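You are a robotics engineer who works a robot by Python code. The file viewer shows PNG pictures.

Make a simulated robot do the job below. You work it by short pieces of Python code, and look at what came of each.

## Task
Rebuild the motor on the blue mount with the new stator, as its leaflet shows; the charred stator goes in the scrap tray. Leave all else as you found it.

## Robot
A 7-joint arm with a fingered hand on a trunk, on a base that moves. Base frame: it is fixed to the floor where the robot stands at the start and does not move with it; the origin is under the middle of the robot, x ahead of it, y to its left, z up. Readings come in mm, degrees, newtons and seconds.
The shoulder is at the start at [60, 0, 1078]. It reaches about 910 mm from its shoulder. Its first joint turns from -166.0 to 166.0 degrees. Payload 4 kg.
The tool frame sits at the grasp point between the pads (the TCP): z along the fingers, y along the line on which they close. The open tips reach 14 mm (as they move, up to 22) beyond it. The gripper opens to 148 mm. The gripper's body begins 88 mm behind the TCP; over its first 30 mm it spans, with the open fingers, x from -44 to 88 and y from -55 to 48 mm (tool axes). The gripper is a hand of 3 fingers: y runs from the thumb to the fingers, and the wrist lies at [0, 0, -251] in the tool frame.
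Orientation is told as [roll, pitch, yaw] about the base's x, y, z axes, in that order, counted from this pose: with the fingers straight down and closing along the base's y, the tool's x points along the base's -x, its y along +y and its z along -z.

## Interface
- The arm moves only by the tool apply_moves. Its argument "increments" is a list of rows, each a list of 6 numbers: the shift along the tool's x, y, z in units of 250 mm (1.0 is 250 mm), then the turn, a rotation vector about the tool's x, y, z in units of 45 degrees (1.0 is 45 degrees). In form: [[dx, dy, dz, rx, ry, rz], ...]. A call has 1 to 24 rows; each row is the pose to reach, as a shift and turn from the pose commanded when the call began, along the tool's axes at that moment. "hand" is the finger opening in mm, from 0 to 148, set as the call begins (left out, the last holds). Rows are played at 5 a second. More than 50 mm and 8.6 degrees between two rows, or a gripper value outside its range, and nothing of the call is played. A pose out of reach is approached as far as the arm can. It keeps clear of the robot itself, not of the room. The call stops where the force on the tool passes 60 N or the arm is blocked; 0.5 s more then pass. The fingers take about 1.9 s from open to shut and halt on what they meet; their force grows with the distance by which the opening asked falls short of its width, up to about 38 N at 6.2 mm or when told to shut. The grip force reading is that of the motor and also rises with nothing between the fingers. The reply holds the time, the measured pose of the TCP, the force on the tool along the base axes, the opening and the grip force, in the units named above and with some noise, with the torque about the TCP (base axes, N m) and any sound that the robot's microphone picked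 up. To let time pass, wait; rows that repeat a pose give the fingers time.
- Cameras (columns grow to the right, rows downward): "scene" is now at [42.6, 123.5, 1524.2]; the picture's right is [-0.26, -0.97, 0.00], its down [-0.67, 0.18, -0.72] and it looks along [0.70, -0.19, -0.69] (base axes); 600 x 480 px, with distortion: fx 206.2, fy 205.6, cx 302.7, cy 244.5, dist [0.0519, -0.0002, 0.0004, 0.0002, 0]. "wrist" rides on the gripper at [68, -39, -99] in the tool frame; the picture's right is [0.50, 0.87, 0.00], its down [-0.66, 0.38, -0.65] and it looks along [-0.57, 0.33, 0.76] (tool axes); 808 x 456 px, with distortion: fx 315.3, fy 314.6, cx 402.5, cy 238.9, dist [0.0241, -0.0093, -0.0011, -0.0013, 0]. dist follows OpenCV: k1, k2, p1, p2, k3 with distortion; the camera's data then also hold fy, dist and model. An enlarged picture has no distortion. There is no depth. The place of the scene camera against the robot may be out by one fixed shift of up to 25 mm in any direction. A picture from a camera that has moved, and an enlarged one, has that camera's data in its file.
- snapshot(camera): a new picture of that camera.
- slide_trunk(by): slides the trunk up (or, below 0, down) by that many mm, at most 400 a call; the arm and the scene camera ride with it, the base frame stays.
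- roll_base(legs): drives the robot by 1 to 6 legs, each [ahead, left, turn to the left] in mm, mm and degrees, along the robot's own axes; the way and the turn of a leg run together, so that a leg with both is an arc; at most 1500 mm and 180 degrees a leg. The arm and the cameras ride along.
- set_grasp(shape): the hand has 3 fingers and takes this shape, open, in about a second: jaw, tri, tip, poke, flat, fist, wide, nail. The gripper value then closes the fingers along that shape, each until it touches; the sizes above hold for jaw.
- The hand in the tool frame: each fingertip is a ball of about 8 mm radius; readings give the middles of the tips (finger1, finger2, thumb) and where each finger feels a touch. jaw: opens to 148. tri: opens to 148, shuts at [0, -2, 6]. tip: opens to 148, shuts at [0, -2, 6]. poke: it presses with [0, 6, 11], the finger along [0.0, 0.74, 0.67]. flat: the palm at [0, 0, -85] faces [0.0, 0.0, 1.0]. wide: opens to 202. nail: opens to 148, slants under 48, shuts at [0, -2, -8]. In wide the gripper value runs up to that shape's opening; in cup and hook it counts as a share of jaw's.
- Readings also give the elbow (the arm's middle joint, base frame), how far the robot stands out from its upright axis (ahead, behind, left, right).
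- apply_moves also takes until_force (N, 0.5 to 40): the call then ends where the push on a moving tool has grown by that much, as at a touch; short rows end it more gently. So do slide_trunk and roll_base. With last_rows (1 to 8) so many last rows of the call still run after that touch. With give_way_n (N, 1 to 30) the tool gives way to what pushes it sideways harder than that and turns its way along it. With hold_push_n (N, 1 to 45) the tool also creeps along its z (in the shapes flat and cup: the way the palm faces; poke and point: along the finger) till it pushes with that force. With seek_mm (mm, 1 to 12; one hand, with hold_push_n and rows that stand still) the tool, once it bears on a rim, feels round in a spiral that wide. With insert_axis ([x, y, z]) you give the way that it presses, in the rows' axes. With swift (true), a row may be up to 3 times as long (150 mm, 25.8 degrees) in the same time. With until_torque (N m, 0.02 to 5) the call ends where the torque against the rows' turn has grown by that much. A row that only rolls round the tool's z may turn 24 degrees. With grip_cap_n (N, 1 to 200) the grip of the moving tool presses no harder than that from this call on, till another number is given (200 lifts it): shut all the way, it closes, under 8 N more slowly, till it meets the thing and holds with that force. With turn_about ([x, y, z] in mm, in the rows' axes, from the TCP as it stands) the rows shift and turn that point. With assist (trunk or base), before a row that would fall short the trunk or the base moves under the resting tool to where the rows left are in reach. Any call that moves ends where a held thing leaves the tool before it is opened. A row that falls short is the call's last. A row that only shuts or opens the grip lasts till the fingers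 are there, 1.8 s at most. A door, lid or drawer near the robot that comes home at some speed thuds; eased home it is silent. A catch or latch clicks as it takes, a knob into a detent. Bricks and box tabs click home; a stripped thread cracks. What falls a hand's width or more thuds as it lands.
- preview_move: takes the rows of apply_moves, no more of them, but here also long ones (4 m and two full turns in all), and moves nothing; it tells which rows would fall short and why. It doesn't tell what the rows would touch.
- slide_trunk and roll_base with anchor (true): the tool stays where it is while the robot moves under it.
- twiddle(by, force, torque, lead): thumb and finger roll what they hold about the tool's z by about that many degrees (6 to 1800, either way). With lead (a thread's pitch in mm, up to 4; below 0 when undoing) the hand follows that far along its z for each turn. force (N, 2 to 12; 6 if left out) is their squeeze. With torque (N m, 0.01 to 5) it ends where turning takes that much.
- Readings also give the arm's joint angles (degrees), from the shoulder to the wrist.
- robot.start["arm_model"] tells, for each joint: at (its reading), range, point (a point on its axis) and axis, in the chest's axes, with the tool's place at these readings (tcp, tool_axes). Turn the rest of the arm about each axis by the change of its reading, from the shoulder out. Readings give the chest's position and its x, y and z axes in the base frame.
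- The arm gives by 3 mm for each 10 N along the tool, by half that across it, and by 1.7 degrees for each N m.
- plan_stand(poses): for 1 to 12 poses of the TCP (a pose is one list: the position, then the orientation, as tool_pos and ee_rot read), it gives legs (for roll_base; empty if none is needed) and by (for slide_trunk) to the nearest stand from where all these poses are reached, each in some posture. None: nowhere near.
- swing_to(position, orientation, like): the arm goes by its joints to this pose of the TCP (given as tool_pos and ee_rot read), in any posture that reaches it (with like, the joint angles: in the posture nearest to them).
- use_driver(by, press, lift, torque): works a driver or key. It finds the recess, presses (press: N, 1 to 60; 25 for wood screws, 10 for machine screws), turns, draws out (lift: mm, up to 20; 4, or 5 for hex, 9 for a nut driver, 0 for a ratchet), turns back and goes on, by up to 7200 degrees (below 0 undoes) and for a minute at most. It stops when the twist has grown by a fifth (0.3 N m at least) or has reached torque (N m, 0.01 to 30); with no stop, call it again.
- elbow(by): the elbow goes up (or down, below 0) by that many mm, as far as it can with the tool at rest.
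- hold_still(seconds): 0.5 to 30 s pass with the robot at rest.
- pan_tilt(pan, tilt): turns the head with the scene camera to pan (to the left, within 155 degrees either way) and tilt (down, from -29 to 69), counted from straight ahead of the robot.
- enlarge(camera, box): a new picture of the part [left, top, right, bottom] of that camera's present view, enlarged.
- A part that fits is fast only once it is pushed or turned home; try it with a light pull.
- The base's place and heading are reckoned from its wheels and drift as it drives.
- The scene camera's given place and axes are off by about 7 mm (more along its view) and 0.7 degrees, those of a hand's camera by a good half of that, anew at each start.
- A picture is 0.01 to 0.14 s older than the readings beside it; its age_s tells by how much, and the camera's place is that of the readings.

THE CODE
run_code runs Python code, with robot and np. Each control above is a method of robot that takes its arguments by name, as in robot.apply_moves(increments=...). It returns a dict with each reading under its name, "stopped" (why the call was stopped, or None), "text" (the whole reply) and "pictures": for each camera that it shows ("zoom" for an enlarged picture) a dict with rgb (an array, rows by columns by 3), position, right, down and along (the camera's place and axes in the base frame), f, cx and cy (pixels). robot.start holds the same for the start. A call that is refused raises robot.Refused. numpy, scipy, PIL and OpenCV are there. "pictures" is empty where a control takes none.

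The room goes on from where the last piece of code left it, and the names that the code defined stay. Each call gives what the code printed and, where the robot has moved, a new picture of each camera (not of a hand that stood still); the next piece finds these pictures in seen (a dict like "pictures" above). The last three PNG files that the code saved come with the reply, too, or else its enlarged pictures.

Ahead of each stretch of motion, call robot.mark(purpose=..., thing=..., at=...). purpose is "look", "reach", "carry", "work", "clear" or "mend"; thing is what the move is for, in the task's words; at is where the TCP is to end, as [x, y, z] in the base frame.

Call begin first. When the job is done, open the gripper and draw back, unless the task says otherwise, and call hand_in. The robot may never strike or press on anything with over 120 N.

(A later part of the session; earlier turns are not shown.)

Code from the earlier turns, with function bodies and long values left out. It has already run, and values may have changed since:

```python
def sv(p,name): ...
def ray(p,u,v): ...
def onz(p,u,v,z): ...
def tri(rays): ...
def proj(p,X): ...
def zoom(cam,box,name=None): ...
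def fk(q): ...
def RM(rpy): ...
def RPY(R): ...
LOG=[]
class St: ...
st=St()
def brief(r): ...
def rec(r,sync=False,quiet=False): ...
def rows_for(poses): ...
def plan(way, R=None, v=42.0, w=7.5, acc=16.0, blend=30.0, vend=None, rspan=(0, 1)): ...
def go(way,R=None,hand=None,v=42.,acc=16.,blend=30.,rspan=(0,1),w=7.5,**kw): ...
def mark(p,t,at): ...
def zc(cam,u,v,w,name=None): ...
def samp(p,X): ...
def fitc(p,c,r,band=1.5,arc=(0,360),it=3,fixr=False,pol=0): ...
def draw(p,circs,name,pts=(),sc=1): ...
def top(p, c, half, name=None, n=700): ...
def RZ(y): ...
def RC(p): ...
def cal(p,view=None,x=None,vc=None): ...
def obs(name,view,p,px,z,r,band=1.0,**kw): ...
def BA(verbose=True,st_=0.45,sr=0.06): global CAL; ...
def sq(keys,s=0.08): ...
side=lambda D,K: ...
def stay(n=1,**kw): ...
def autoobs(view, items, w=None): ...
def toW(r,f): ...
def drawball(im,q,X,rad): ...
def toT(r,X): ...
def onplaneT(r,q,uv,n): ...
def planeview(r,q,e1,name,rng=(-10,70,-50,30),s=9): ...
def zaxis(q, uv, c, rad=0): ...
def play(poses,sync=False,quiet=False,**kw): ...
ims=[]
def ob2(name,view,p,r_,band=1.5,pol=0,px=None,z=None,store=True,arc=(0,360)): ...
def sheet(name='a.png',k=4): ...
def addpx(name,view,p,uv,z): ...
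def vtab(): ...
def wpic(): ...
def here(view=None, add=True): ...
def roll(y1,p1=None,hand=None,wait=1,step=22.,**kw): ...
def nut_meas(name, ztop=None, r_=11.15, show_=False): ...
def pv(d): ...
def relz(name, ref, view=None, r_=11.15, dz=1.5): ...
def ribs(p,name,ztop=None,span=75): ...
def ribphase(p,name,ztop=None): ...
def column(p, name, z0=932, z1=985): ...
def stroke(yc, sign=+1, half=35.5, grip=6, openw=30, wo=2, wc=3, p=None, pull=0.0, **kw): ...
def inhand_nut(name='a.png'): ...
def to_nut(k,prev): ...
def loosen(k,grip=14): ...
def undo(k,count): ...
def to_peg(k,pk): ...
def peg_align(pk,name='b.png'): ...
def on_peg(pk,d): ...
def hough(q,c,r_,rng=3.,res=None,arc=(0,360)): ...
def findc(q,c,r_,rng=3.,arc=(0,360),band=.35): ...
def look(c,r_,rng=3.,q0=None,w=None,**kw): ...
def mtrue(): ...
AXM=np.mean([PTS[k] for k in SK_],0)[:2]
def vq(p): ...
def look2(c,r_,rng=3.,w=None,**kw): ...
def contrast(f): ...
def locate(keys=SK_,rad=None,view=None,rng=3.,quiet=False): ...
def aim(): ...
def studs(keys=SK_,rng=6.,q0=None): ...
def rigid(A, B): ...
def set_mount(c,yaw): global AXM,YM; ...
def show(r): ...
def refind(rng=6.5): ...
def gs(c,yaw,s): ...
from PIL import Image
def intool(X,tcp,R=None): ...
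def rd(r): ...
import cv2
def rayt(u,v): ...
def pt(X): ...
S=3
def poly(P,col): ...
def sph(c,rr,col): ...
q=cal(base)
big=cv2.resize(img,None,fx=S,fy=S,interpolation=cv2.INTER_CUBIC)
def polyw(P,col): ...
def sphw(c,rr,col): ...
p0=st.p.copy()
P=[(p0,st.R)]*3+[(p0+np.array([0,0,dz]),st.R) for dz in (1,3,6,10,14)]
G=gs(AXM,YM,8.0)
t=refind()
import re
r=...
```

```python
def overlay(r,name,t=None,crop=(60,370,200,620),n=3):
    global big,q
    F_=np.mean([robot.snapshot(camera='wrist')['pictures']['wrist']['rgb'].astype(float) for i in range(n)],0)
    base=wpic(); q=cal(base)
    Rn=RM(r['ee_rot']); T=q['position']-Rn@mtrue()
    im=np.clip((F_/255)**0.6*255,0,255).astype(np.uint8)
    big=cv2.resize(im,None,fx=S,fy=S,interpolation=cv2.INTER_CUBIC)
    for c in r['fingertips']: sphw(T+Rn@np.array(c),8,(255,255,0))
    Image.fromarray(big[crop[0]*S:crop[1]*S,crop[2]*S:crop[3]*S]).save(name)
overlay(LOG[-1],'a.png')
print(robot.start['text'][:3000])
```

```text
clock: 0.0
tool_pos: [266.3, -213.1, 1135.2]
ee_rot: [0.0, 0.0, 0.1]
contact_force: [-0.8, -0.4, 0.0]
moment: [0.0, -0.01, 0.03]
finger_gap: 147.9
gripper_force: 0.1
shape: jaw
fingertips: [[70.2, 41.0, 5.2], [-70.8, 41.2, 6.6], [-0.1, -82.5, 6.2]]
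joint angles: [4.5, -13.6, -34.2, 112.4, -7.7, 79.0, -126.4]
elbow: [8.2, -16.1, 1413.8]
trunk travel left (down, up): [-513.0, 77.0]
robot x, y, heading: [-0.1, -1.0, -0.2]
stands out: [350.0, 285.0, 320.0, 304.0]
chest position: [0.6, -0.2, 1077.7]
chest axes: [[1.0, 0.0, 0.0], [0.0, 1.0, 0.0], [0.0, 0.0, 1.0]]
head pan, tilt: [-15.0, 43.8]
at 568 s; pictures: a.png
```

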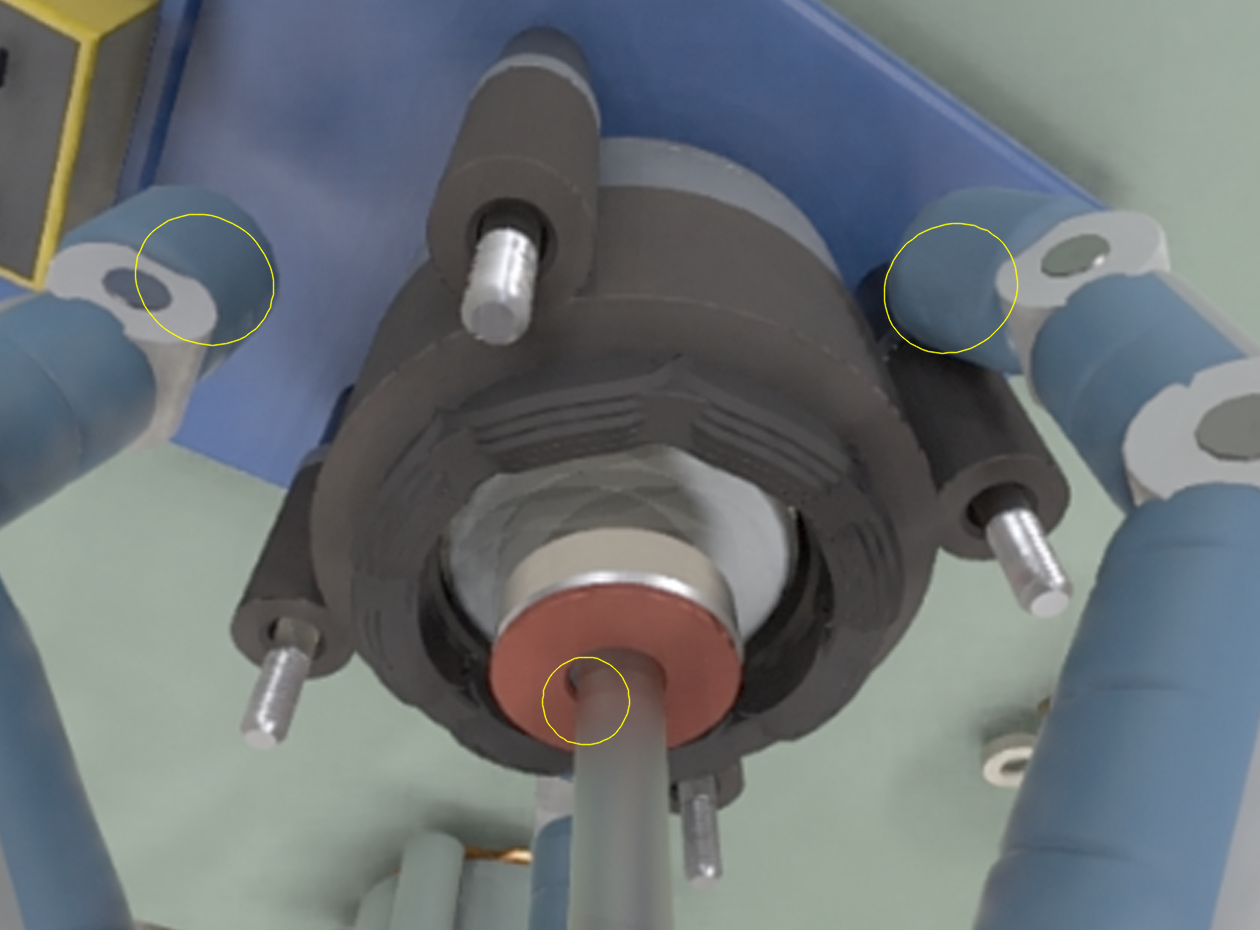

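```python
mark('carry','charred stator',[698,-0.7,951])
p0=st.p.copy()
P=[(p0+np.array([0,0,dz]),st.R) for dz in (0.3,0.6,0.9,1.2,1.5,8,18,26)]
r=play(P,hand=62,grip_cap_n=18); rd(r)
a=zc('scene',288,295,70,'c.png')
```

```text
t=571.2 pos=[700.5, 0.3, 962.5] rot=[-0.4, 0.4, 11.0] F=[1.0, 1.2, 6.5] M=[-0.04, 0.04, -0.02] gap=46.1 gf=12.8 cmd [700.5   0.3 962.5]
   > touch: [-, -, [0.6, -24.2, 11.1]] | stopped in row 8: the force on the tool passed its limit at 76 N (the readings are from after the stop); the commanded pose is now the measured one
571.2 [700.5   0.3 962.5] [-0.4  0.4 11. ] F [1.0, 1.2, 6.5] M [-0.04, 0.04, -0.02] gap 46.1 gf 12.8 [[17.5, 9.8, 0.4], [-19.5, 10.3, 1.6], [0.0, -24.0, 1.4]] ['touch: [-, -, [0.6, -24.2, 11.1]]'] stopped in row 8: the force on the tool passed its limit at 76 N (the readings are from after the stop); the commanded pose is now the measured one
at 571 s; hardest force stop 76 N; pictures: scene, wrist, c.png
```

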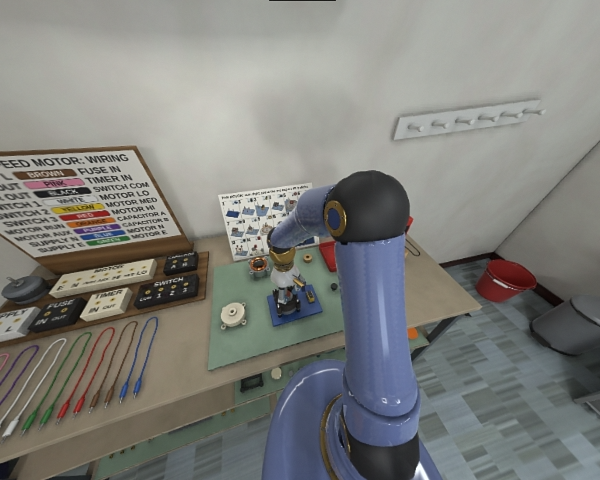

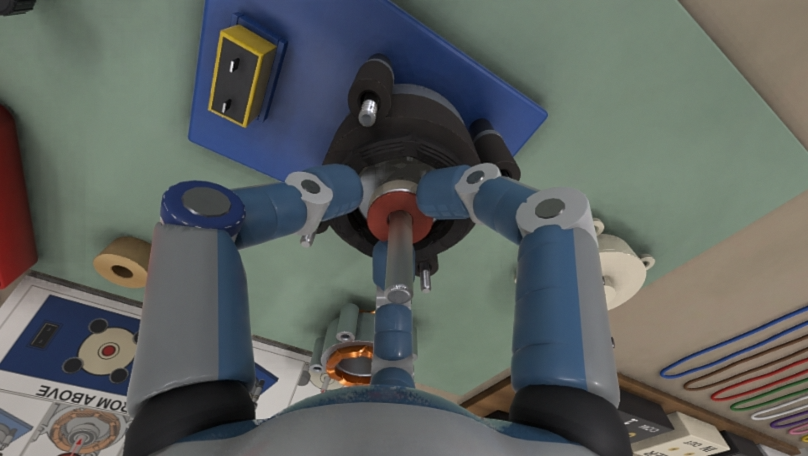

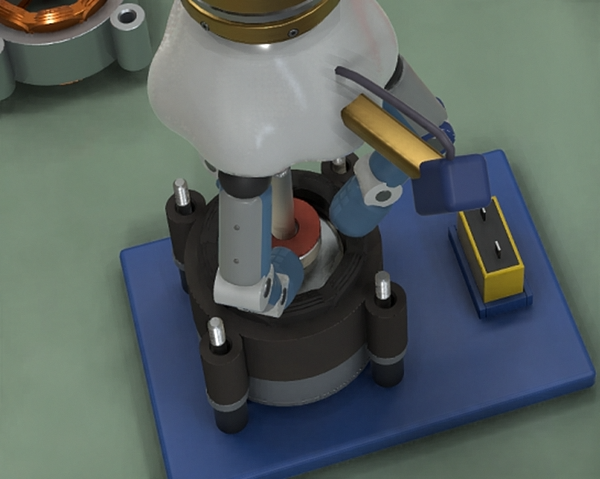

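```python
mark('mend','charred stator',[700.5,0.3,970])
p0=st.p.copy()
r=play([(p0+np.array([0,0,dz]),st.R) for dz in (3,6,8,8)],hand=97,grip_cap_n=7); rd(r)
t=refind(8)
print('axis in tool',intool([AXM[0],AXM[1],922],t,RM(r['ee_rot'])),YM)
a=zc('wrist',400,200,240,'a.png'); c=zc('scene',288,295,70,'c.png')
```

```text
t=572.6 pos=[699.2, -0.3, 965.5] rot=[-0.3, 0.6, 11.0] F=[0.8, 0.9, -0.4] M=[0.0, 0.03, -0.02] gap=97.7 gf=0.0 cmd [700.5   0.3 970.5]
572.6 [699.2  -0.3 965.5] [-0.3  0.6 11. ] F [0.8, 0.9, -0.4] M [0.0, 0.03, -0.02] gap 97.7 gf 0.0 [[49.8, 27.7, 5.7], [-48.7, 28.2, 6.0], [0.0, -56.0, 6.1]] [] None
  sFR [670.63 -34.3  958.03] [ 1.06 -3.77] r 1.90 94 ct 115 True
  sFL [661.4   33.95 958.03] [ 4.99 -1.6 ] r 1.97 120 ct 242 True
  sBL [727.32  47.47 958.03] [ 4.82 -1.25] r 1.96 115 ct 35 True
  sBR [740.91 -18.49 958.03] [ 5.25 -1.12] r 1.96 119 ct 82 True
mount -0.345553947343457 1.0216680457482714 [698.71   5.98] [2.43 1.73 0.03 1.72]
 used ['sFL', 'sBL'] shift [-2.05 -1.51  0.25 -0.03  0.1  -0.14] cost 22.6 TCP [697.61  -0.3  966.86] cmd [700.5   0.3 970.5]
axis in tool [-2.75  6.18 44.81] 10.918586952385452
at 573 s; pictures: scene, wrist, a.png, c.png
```

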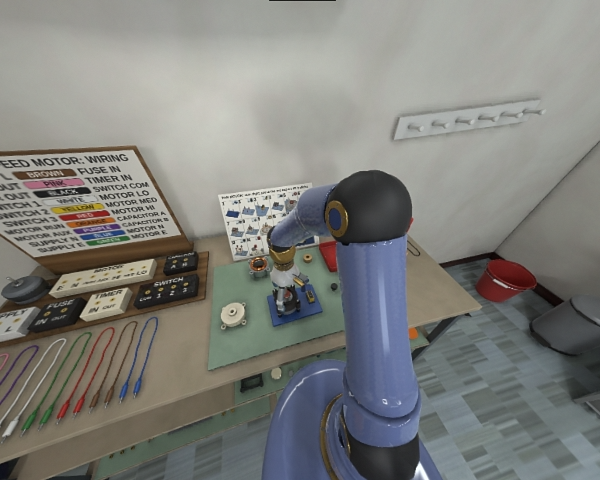

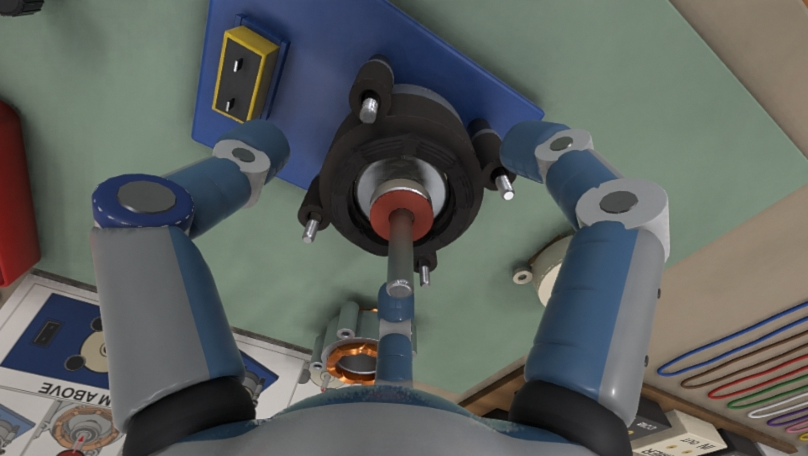

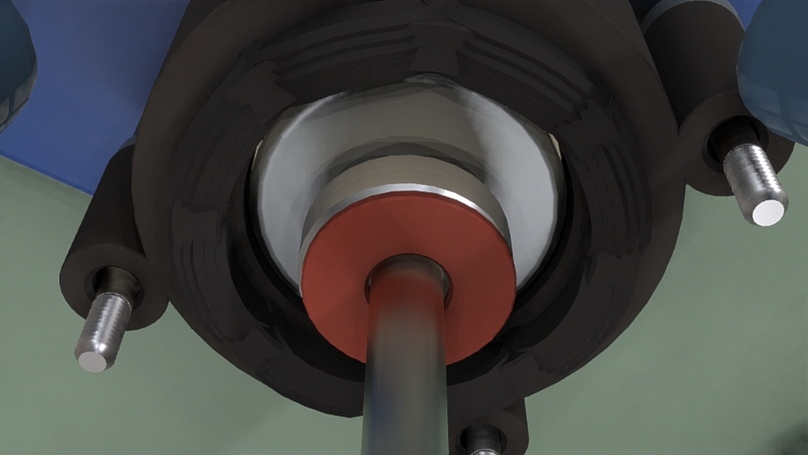

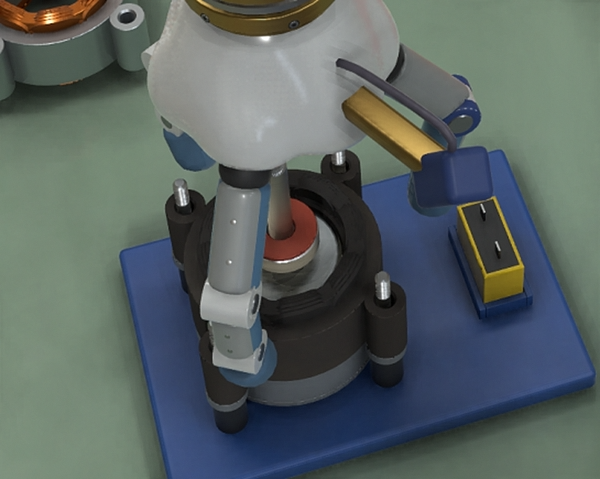

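```python
set_mount(np.array([701.0,7.5]),11.2)
t=refind(3)
print('axis in tool',intool([AXM[0],AXM[1],922],t,RM(r['ee_rot'])),YM, aim(), st.p)
```

```text
sFR [675.01 -32.04 958.03] [0.51 0.06] r 1.95 119 ct 28 True
  sFL [661.41  33.97 958.03] [ 0.   -0.04] r 1.97 120 ct 228 True
  sBL [727.35  47.5  958.03] [-0.16  0.4 ] r 1.97 117 ct 35 True
  sBR [740.91 -18.48 958.03] [0.32 0.53] r 1.96 117 ct 87 True
mount 0.4197305565722313 0.9992580129690858 [701.22   7.78] [0.04 0.03 0.02 0.03]
 used ['sFR', 'sFL', 'sBL', 'sBR'] shift [-0.05  0.01  0.05  0.01 -0.02 -0.01] cost 0.4 TCP [699.62   1.22 966.66] cmd [700.5   0.3 970.5]
axis in tool [-3.29  6.37 44.6 ] 11.61973055657223 [699.94   0.35 966.66] [700.5   0.3 970.5]
at 573 s; pictures: scene, wrist, 890_zoom.png, 891_zoom.png, 892_zoom.png
```

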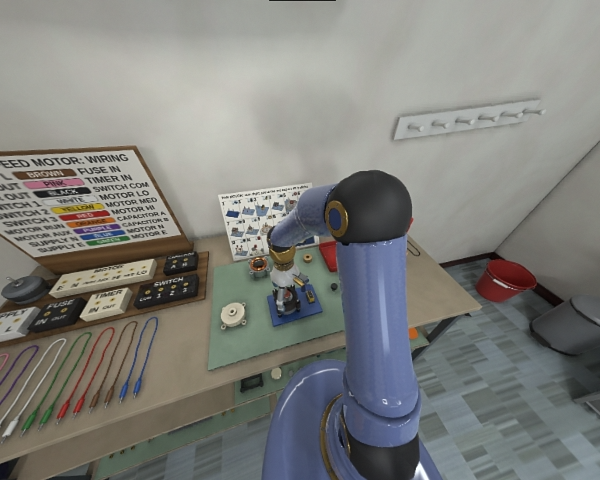

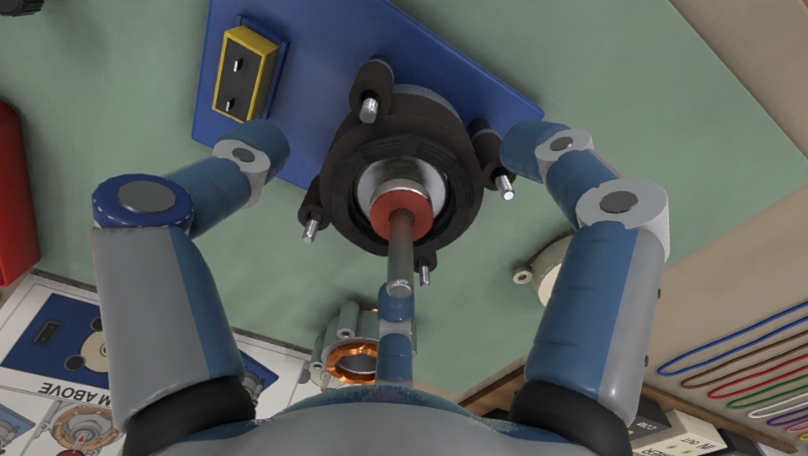

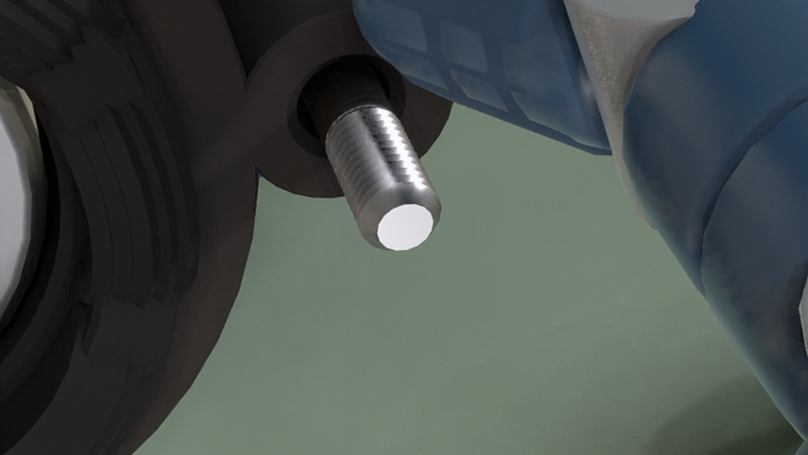

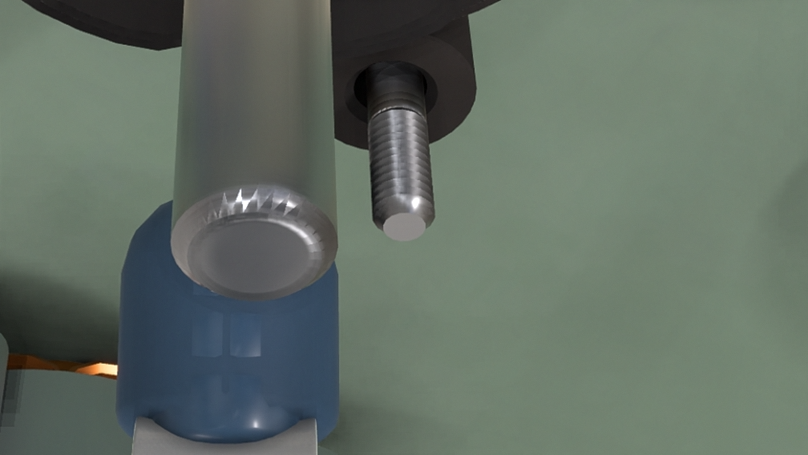

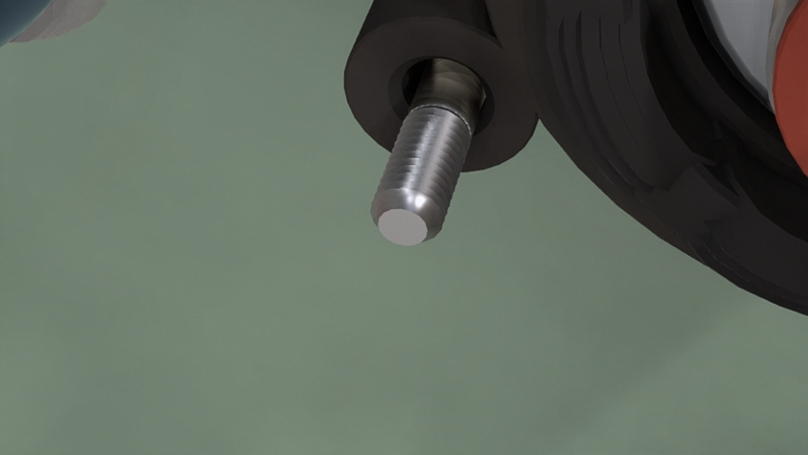

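```python
G=gs(AXM,YM,5.5); print(G)
mark('mend','charred stator',[G[0],G[1],923.5])
st.p=np.array([699.8,0.6,966.4]); st.R=RM(r['ee_rot'])
r=go([[G[0]-0.5,G[1],958],[G[0]-0.5,G[1],923.0]],R=RZ(YM),v=30,blend=5,rspan=(0,0.3),hand=100); rd(r)
t=refind(3)
print('axis in tool',intool([AXM[0],AXM[1],922],t,RM(r['ee_rot'])),YM,aim())
```

```text
[702.33   2.39]
t=573.7 pos=[700.8, 2.5, 923.4] rot=[0.1, 0.0, 11.5] F=[0.2, -0.9, 0.2] M=[0.0, 0.01, 0.03] gap=99.3 gf=0.1 cmd [701.83   2.39 923.  ]
573.7 [700.8   2.5 923.4] [ 0.1  0.  11.5] F [0.2, -0.9, 0.2] M [0.0, 0.01, 0.03] gap 99.3 gf 0.1 [[50.2, 28.7, 6.2], [-49.9, 28.4, 5.5], [-0.4, -58.1, 4.9]] [] None
  sFR [673.69 -32.75 958.03] [-1.31 -0.74] r 1.98 111 ct 59 True
  sFL [660.31  31.64 958.03] [-1.11 -2.36] r 1.91 120 ct 84 True
  sBL [724.66  44.88 958.03] [-2.77 -2.69] r 1.91 120 ct 38 True
  sBR [737.85 -19.51 958.03] [-3.15 -1.08] r 1.91 119 ct 32 True
mount 0.02808084207276497 0.9745974330613971 [700.76   7.48] [0.09 0.05 0.02 0.08]
 used ['sFR', 'sFL', 'sBL', 'sBR'] shift [-0.03  0.06  1.82 -0.01 -0.04 -0.01] cost 4.3 TCP [700.37   3.16 925.73] cmd [701.83   2.39 923.  ]
axis in tool [-1.24  4.14  3.74] 11.647811398644995 [701.7    1.78 922.93]
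at 574 s; pictures: scene, wrist, 908_zoom.png, 909_zoom.png, 910_zoom.png
```

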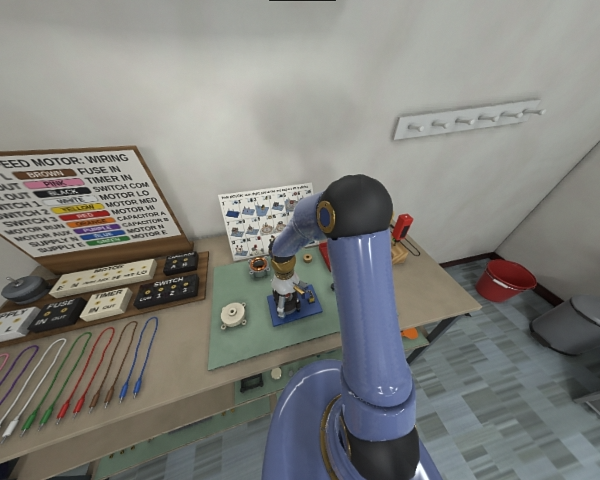

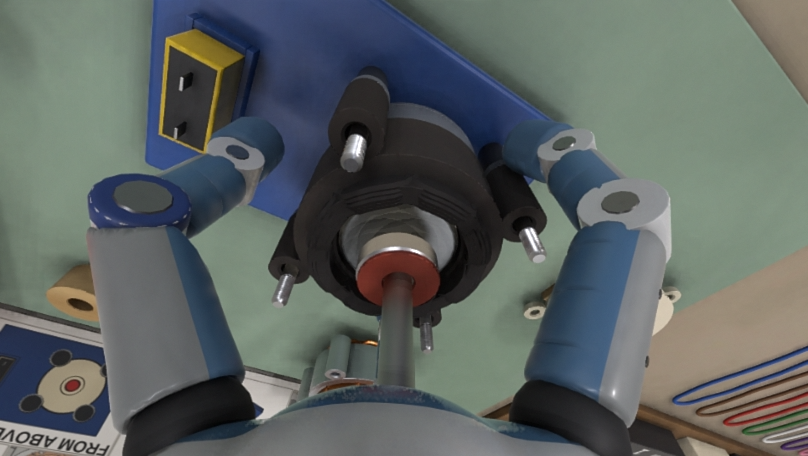

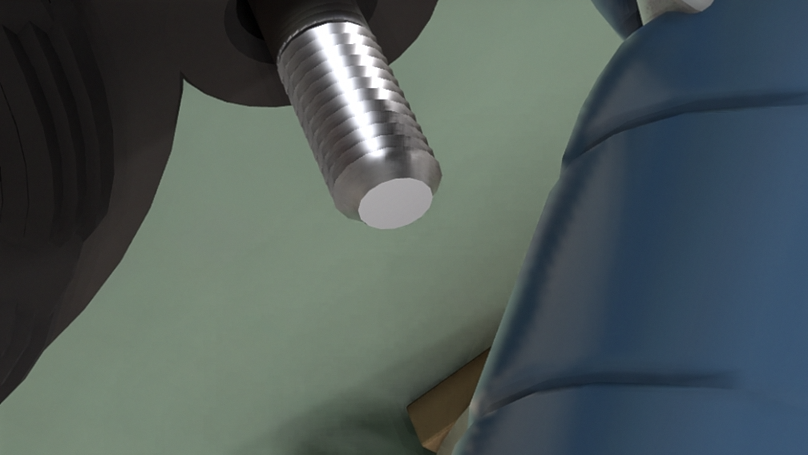

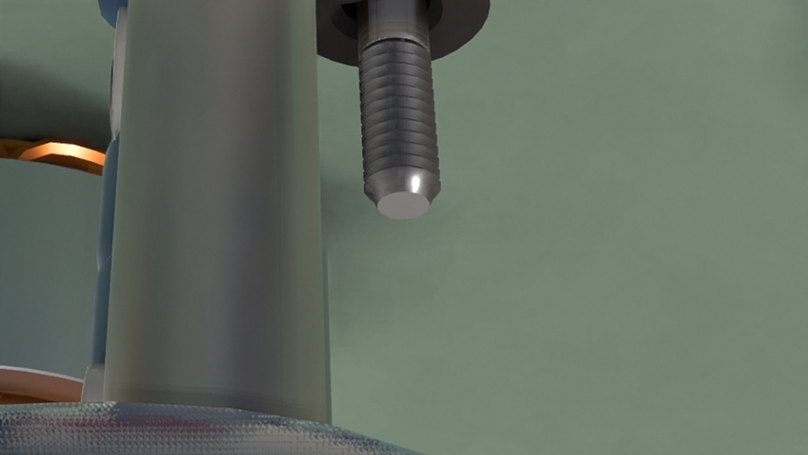

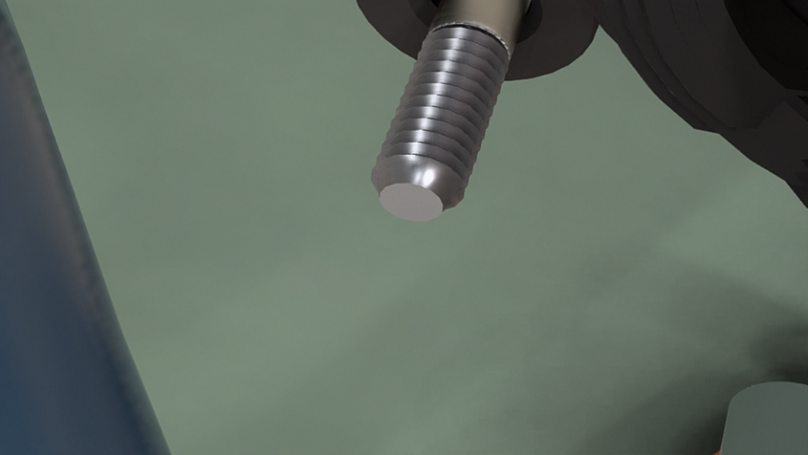

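```python
mark('work','charred stator',[702.8,1.8,935])
p0=st.p+np.array([1.0,-0.6,0])
r=play([(p0,st.R)],quiet=True,hand=100)
r=stay(1,hand=0,grip_cap_n=7,quiet=True); rd(r)
r=stay(3,quiet=True); rd(r)
def mf(r):
    m=re.search(r'mean force: (\[[^\]]*\])',r['text']); return np.array(eval(m.group(1))) if m else np.array(r['contact_force'])
if mf(r)[2]<3:
    for dz in (1.5,3,4.5,6,8):
        r=play([(p0+np.array([0,0,dz]),st.R)]*3,quiet=True); print(dz,end=' '); rd(r)
        if r['stopped'] or mf(r)[2]>3: break
```

```text
576.0 [699.9   0.5 924.9] [-0.3  0.  11.3] F [-5.0, -1.6, 2.9] M [-0.02, -0.16, -0.07] gap 69.9 gf 0.0 [[38.6, 22.5, 6.2], [-43.9, 25.7, 5.6], [0.3, -40.1, 6.6]] ['mean force: [-1.75, -0.02, 1.92]', 'touch: [-, [-40.6, 24.0, 5.5], -]'] None
577.2 [700.5   2.3 924. ] [-0.1  0.1 11.4] F [-3.2, -1.5, 0.8] M [0.04, -0.01, -0.07] gap 70.7 gf 0.1 [[35.4, 18.3, 6.2], [-47.1, 28.0, 6.3], [-0.4, -41.5, 6.7]] ['mean force: [-4.97, -2.57, 4.35]', 'touch: [[30.5, 17.5, 6.2], [-43.0, 24.6, 6.1], -]'] None
at 577 s; pictures: scene, wrist
```

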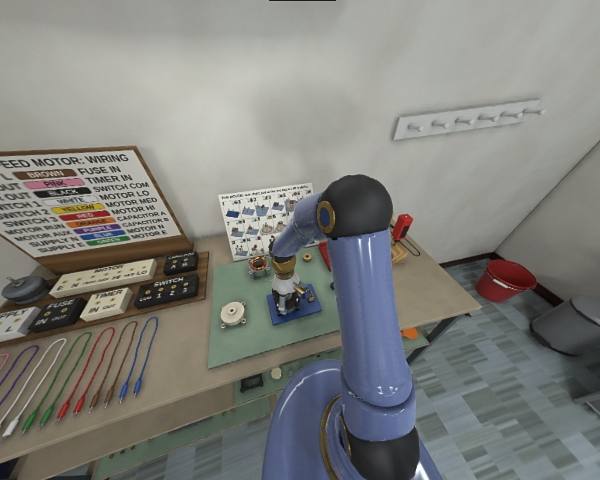

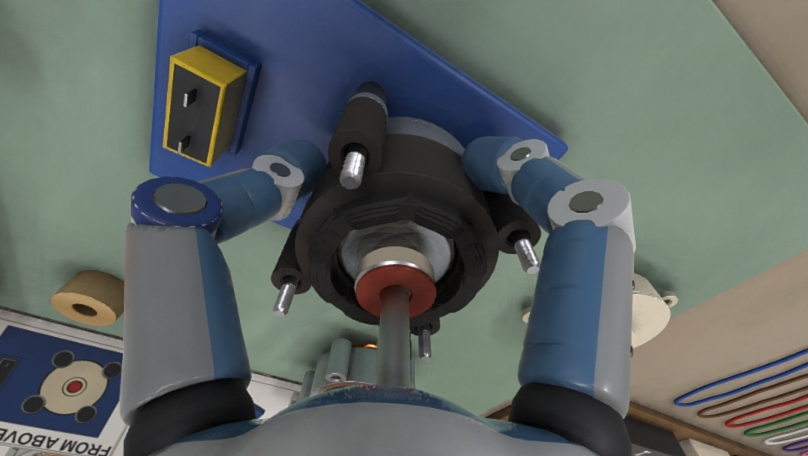

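```python
mark('mend','charred stator',[702.8,1.8,923])
a0=zc('wrist',400,230,200,'c.png')
r=stay(2,hand=104,quiet=True); rd(r)
Z=[]
for i in range(2):
    r=robot.hold_still(seconds=0.5); st.last=r
    Z.append(np.mean([zc('wrist',400,230,260)['rgb'].astype(float) for k in range(3)],0))
d=np.abs(Z[0]-Z[1]).mean(2)
Image.fromarray(np.clip(d*8,0,255).astype(np.uint8)).save('a.png')
Image.fromarray(np.clip((Z[1]/255)**0.6*255,0,255).astype(np.uint8)).save('b.png')
```

```text
578.6 [701.8   1.7 923. ] [-0.1  0.  11.8] F [-1.3, 0.8, 0.0] M [0.02, -0.02, -0.03] gap 101.5 gf 0.1 [[52.9, 29.7, 5.8], [-52.1, 30.0, 5.9], [-0.1, -59.3, 6.6]] ['mean force: [-0.85, -1.06, 1.46]'] None
at 580 s; pictures: scene, wrist, c.png, a.png, b.png
```

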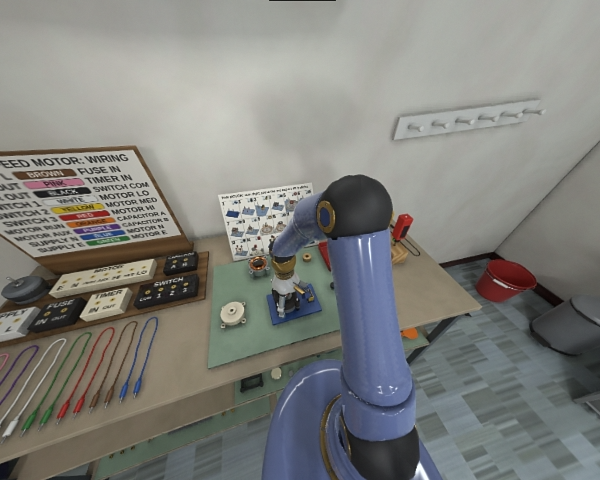

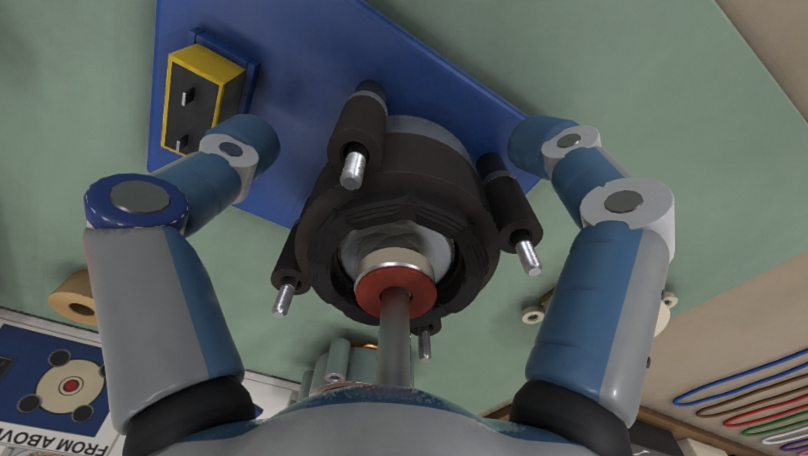

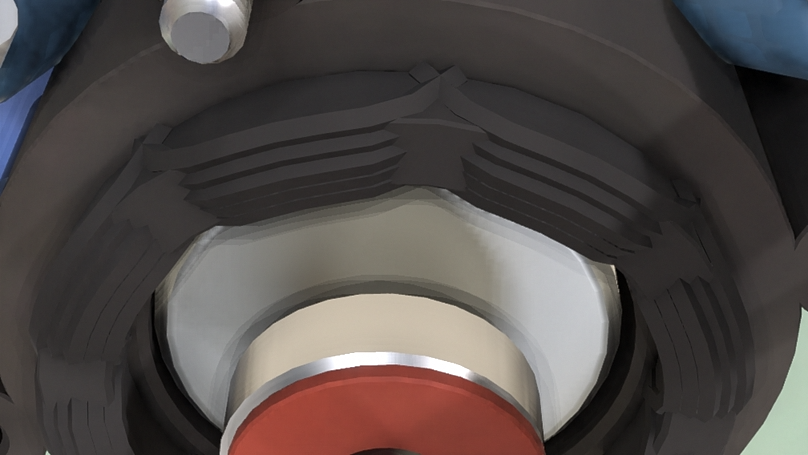

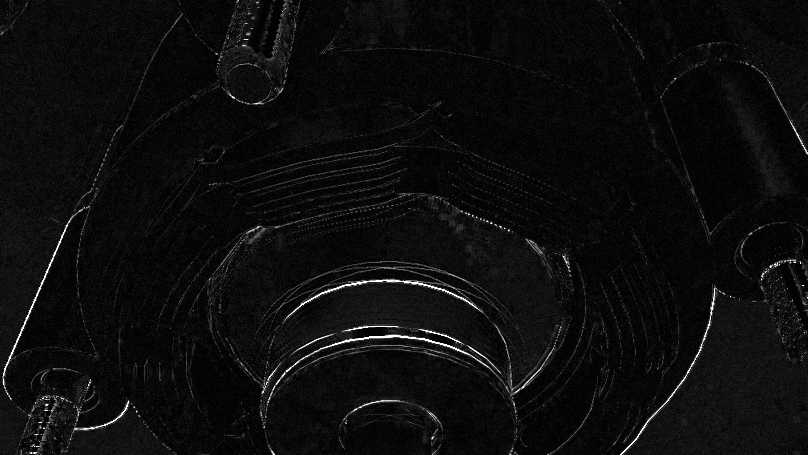

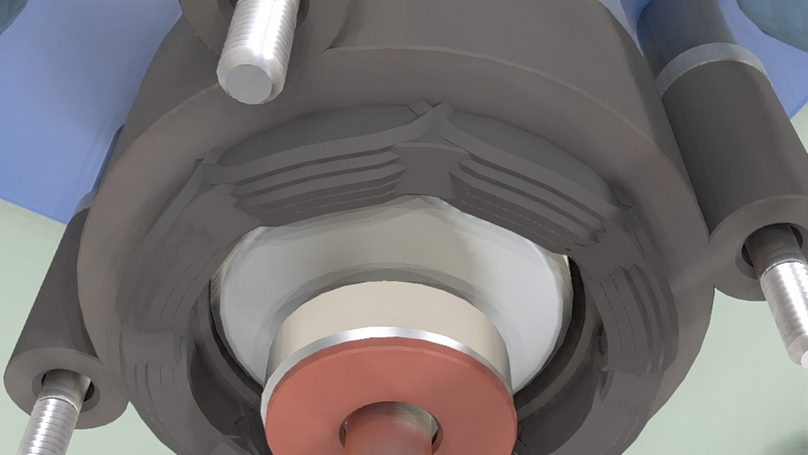

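```python
for i in range(4):
    r=robot.hold_still(seconds=0.5); st.last=r
    Z.append(np.mean([zc('wrist',400,230,260)['rgb'].astype(float) for k in range(2)],0))
def shift(A,B,box):
    l,t_,r_,b=box
    a=cv2.GaussianBlur(A.mean(2),(0,0),1.2); b_=cv2.GaussianBlur(B.mean(2),(0,0),1.2)
    gy,gx=np.gradient((a+b_)/2); s=(slice(t_,b),slice(l,r_))
    M=np.c_[gx[s].ravel(),gy[s].ravel(),a[s].ravel(),np.ones(a[s].size)]
    return np.linalg.lstsq(M,(a-b_)[s].ravel(),rcond=None)[0][:2]
B={'studFR':(205,40,300,110),'statorL':(0,250,60,400),'statorR':(640,300,740,440),'winding':(240,190,560,260),'bearing':(280,270,500,300),'washer':(330,390,450,420)}
for i in range(1,len(Z)):
    print(i,{k:np.round(shift(Z[i-1],Z[i],b),2) for k,b in B.items()})
```

```text
1 {'studFR': array([0.09, 0.34]), 'statorL': array([0.44, 0.21]), 'statorR': array([0.45, 0.17]), 'winding': array([0.23, 0.32]), 'bearing': array([-0.06,  0.91]), 'washer': array([-0.14,  0.87])}
2 {'studFR': array([-0.08,  0.23]), 'statorL': array([0.07, 0.07]), 'statorR': array([-0.01,  0.09]), 'winding': array([-0.08,  0.08]), 'bearing': array([-0.08,  0.47]), 'washer': array([-0.11,  0.33])}
3 {'studFR': array([-0.14, -0.07]), 'statorL': array([-0.05,  0.07]), 'statorR': array([0.01, 0.01]), 'winding': array([0.06, 0.02]), 'bearing': array([0.35, 0.32]), 'washer': array([0.31, 0.28])}
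4 {'studFR': array([-0.  ,  0.21]), 'statorL': array([-0.08,  0.14]), 'statorR': array([0.04, 0.12]), 'winding': array([0.03, 0.15]), 'bearing': array([0.04, 0.02]), 'washer': array([0.04, 0.04])}
5 {'studFR': array([-0.01, -0.18]), 'statorL': array([-0.04,  0.05]), 'statorR': array([0.01, 0.04]), 'winding': array([-0.03,  0.02]), 'bearing': array([-0.08, -0.1 ]), 'washer': array([-0.09, -0.05])}
at 582 s; pictures: scene, wrist, 940_zoom.png, 942_zoom.png, 943_zoom.png
```

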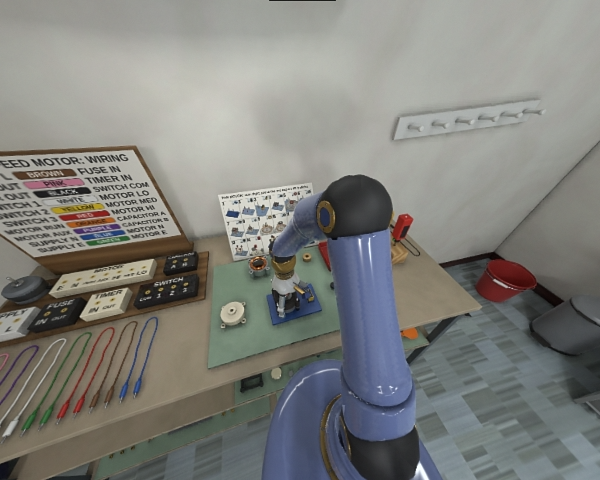

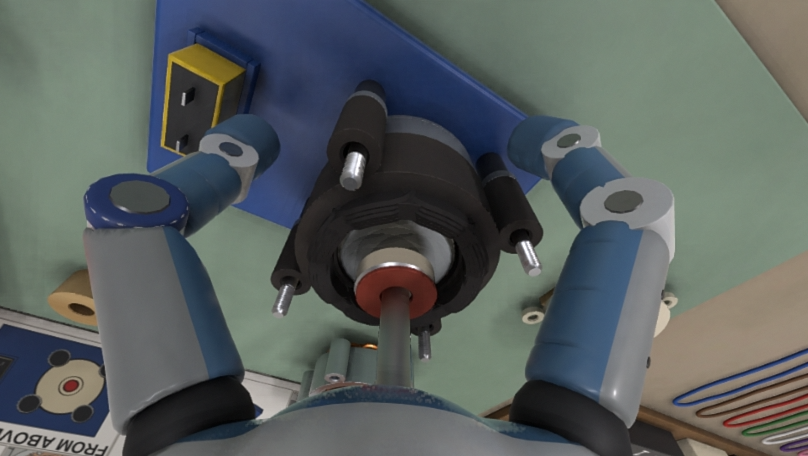

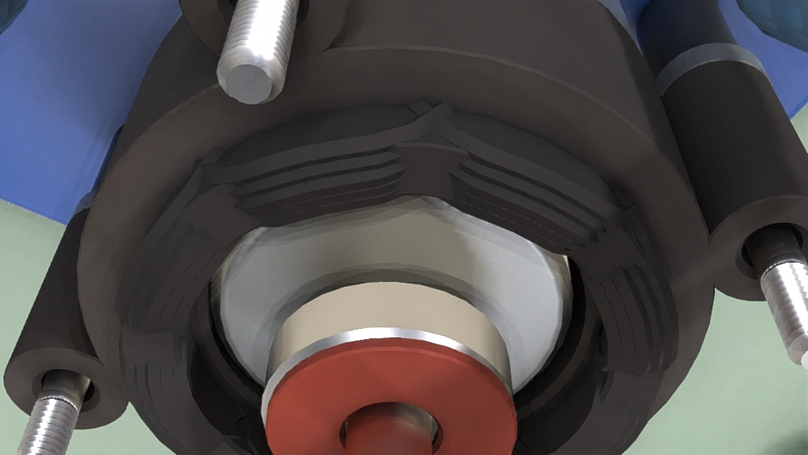

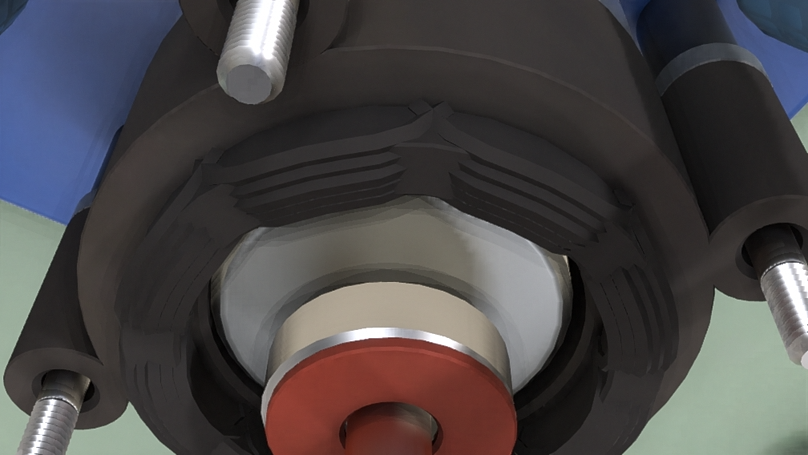

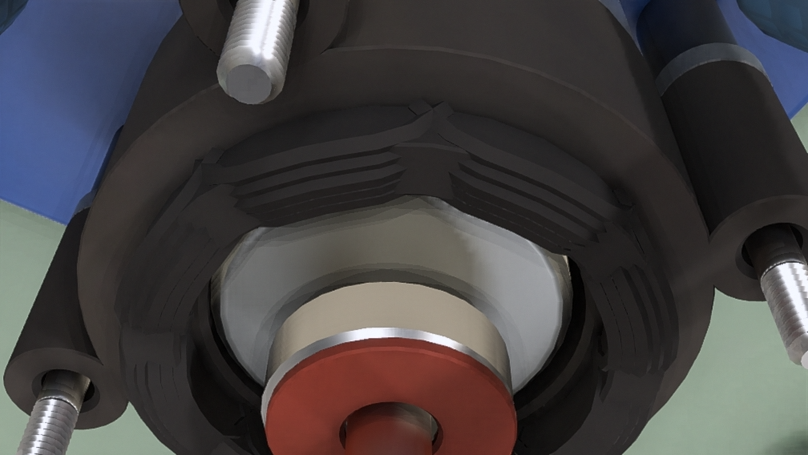

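```python
set_mount(AXM+np.array([7.5,1.0]),YM)
t=refind(5)
t=refind(2)
print('axis in tool',intool([AXM[0],AXM[1],922],t,RM(r['ee_rot'])),YM,aim(),st.p)
```

```text
sFR [680.07 -30.45 958.03] [-2.    0.87] r 1.95 109 ct 70 True
  sFL [666.4   34.73 958.03] [-2.06  0.05] r 1.94 120 ct 56 True
  sBL [731.49  48.29 958.03] [-2.97  0.01] r 1.93 120 ct 35 True
  sBR [745.07 -16.83 958.03] [-2.99  0.89] r 1.93 120 ct 29 True
mount 0.15938815453958644 0.9869326524084168 [706.64   9.7 ] [0.06 0.05 0.01 0.04]
 used ['sFR', 'sFL', 'sBL', 'sBR'] shift [-0.04  0.04  0.9  -0.01 -0.03 -0.01] cost 1.3 TCP [702.17   2.35 923.94] cmd [702.83   1.79 923.  ]
  sFR [680.08 -30.45 958.03] [-0.48 -0.28] r 1.96 108 ct 70 True
  sFL [666.39  34.74 958.03] [-0.38 -1.04] r 1.94 120 ct 56 True
  sBL [731.5   48.29 958.03] [-1.23 -1.28] r 1.94 113 ct 33 True
  sBR [745.07 -16.84 958.03] [-1.45 -0.45] r 1.93 119 ct 34 True
mount -0.0021045054593606645 0.9870180834454282 [706.64   9.7 ] [0.08 0.06 0.01 0.05]
 used ['sFR', 'sFL', 'sBL', 'sBR'] shift [-0.04  0.04  0.88 -0.   -0.04 -0.01] cost 1.4 TCP [702.17   2.35 923.93] cmd [702.83   1.79 923.  ]
axis in tool [-5.88  6.28  1.9 ] 11.80509504772522 [703.06   1.13 923.5 ] [702.83   1.79 923.  ]
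at 591 s; pictures: scene, wrist, 964_zoom.png, 965_zoom.png, 966_zoom.png
```

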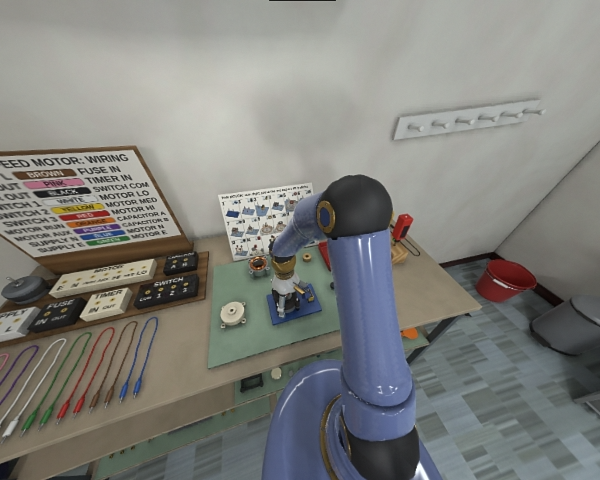

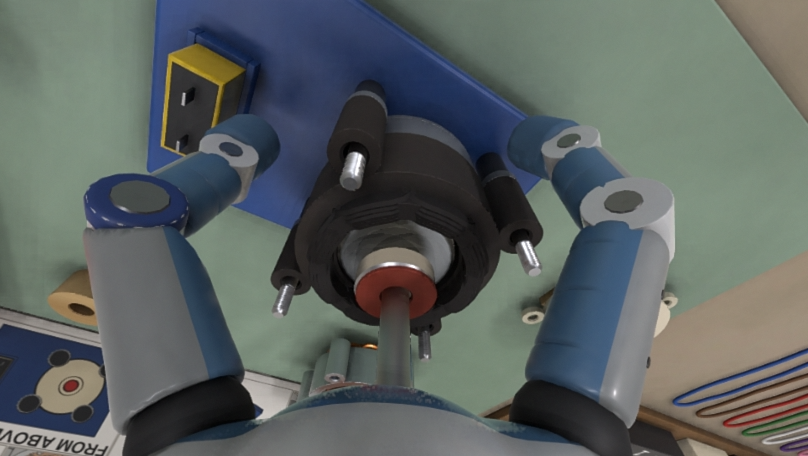

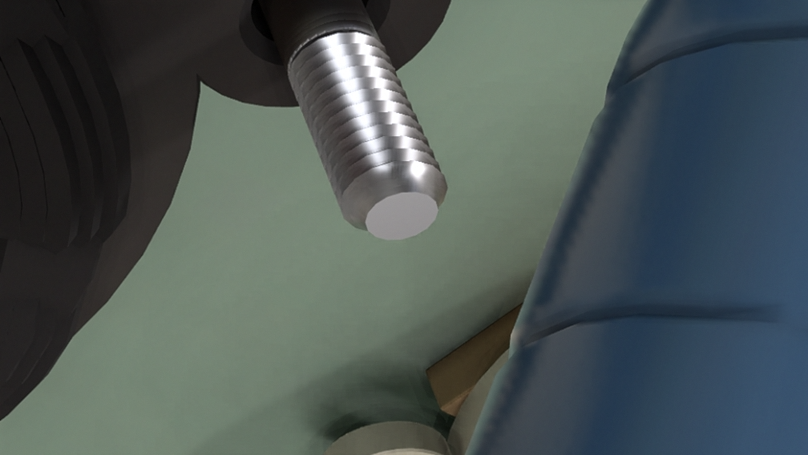

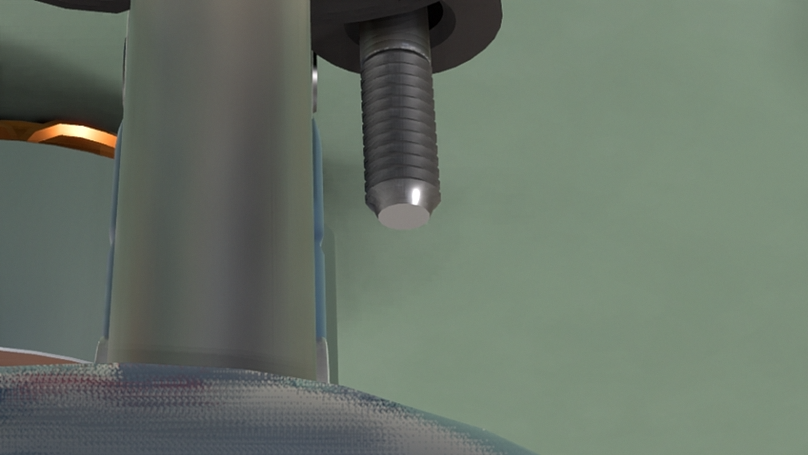

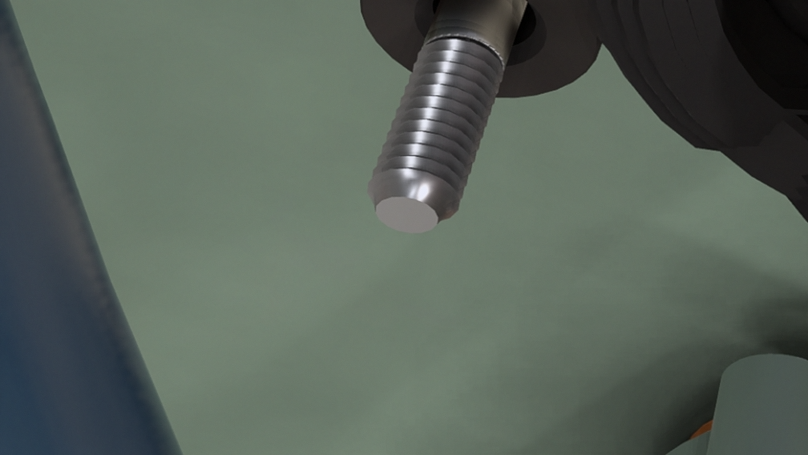

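```python
G=gs(AXM,YM,2.8); print(G)
mark('mend','charred stator',[G[0],G[1],925])
r=go([[G[0]+0.3,G[1]-0.3,925.0]],R=RZ(YM),v=20,hand=104); rd(r)
t=refind(3); ims.clear()
print('axis in tool',intool([AXM[0],AXM[1],922],t,RM(r['ee_rot'])),YM,aim(),st.p)
Image.fromarray(wpic()['rgb']).save('a.png')
```

```text
[707.22   6.96]
t=591.5 pos=[706.2, 4.6, 926.0] rot=[-0.1, 0.1, 11.8] F=[0.2, -0.5, -1.6] M=[0.03, 0.02, 0.02] gap=103.8 gf=0.1 cmd [707.52   6.66 925.  ]
591.5 [706.2   4.6 926. ] [-0.1  0.1 11.8] F [0.2, -0.5, -1.6] M [0.03, 0.02, 0.02] gap 103.8 gf 0.1 [[52.9, 29.7, 5.8], [-52.1, 30.0, 5.9], [-0.1, -59.3, 6.6]] [] None
  sFR [678.74 -32.26 958.03] [-1.82 -2.08] r 1.98 109 ct 68 True
  sFL [665.05  32.52 958.03] [-1.71 -3.26] r 1.93 120 ct 85 True
  sBL [729.78  46.23 958.03] [-2.95 -3.34] r 1.93 88 ct 25 True
  sBR [743.25 -18.72 958.03] [-3.27 -2.33] r 1.92 119 ct 30 True
mount 0.060702241436316744 0.9817429880755734 [705.36   7.95] [0.11 0.02 0.12 0.16]
 used ['sFR', 'sFL', 'sBL', 'sBR'] shift [-0.12  0.01  1.35 -0.   -0.05  0.01] cost 3.1 TCP [705.5    3.92 925.3 ] cmd [707.52   6.66 925.  ]
axis in tool [-0.7   3.98  3.29] 11.865797289161538 [707.73   6.   925.5 ] [707.52   6.66 925.  ]
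at 591 s; pictures: scene, wrist, a.png
```

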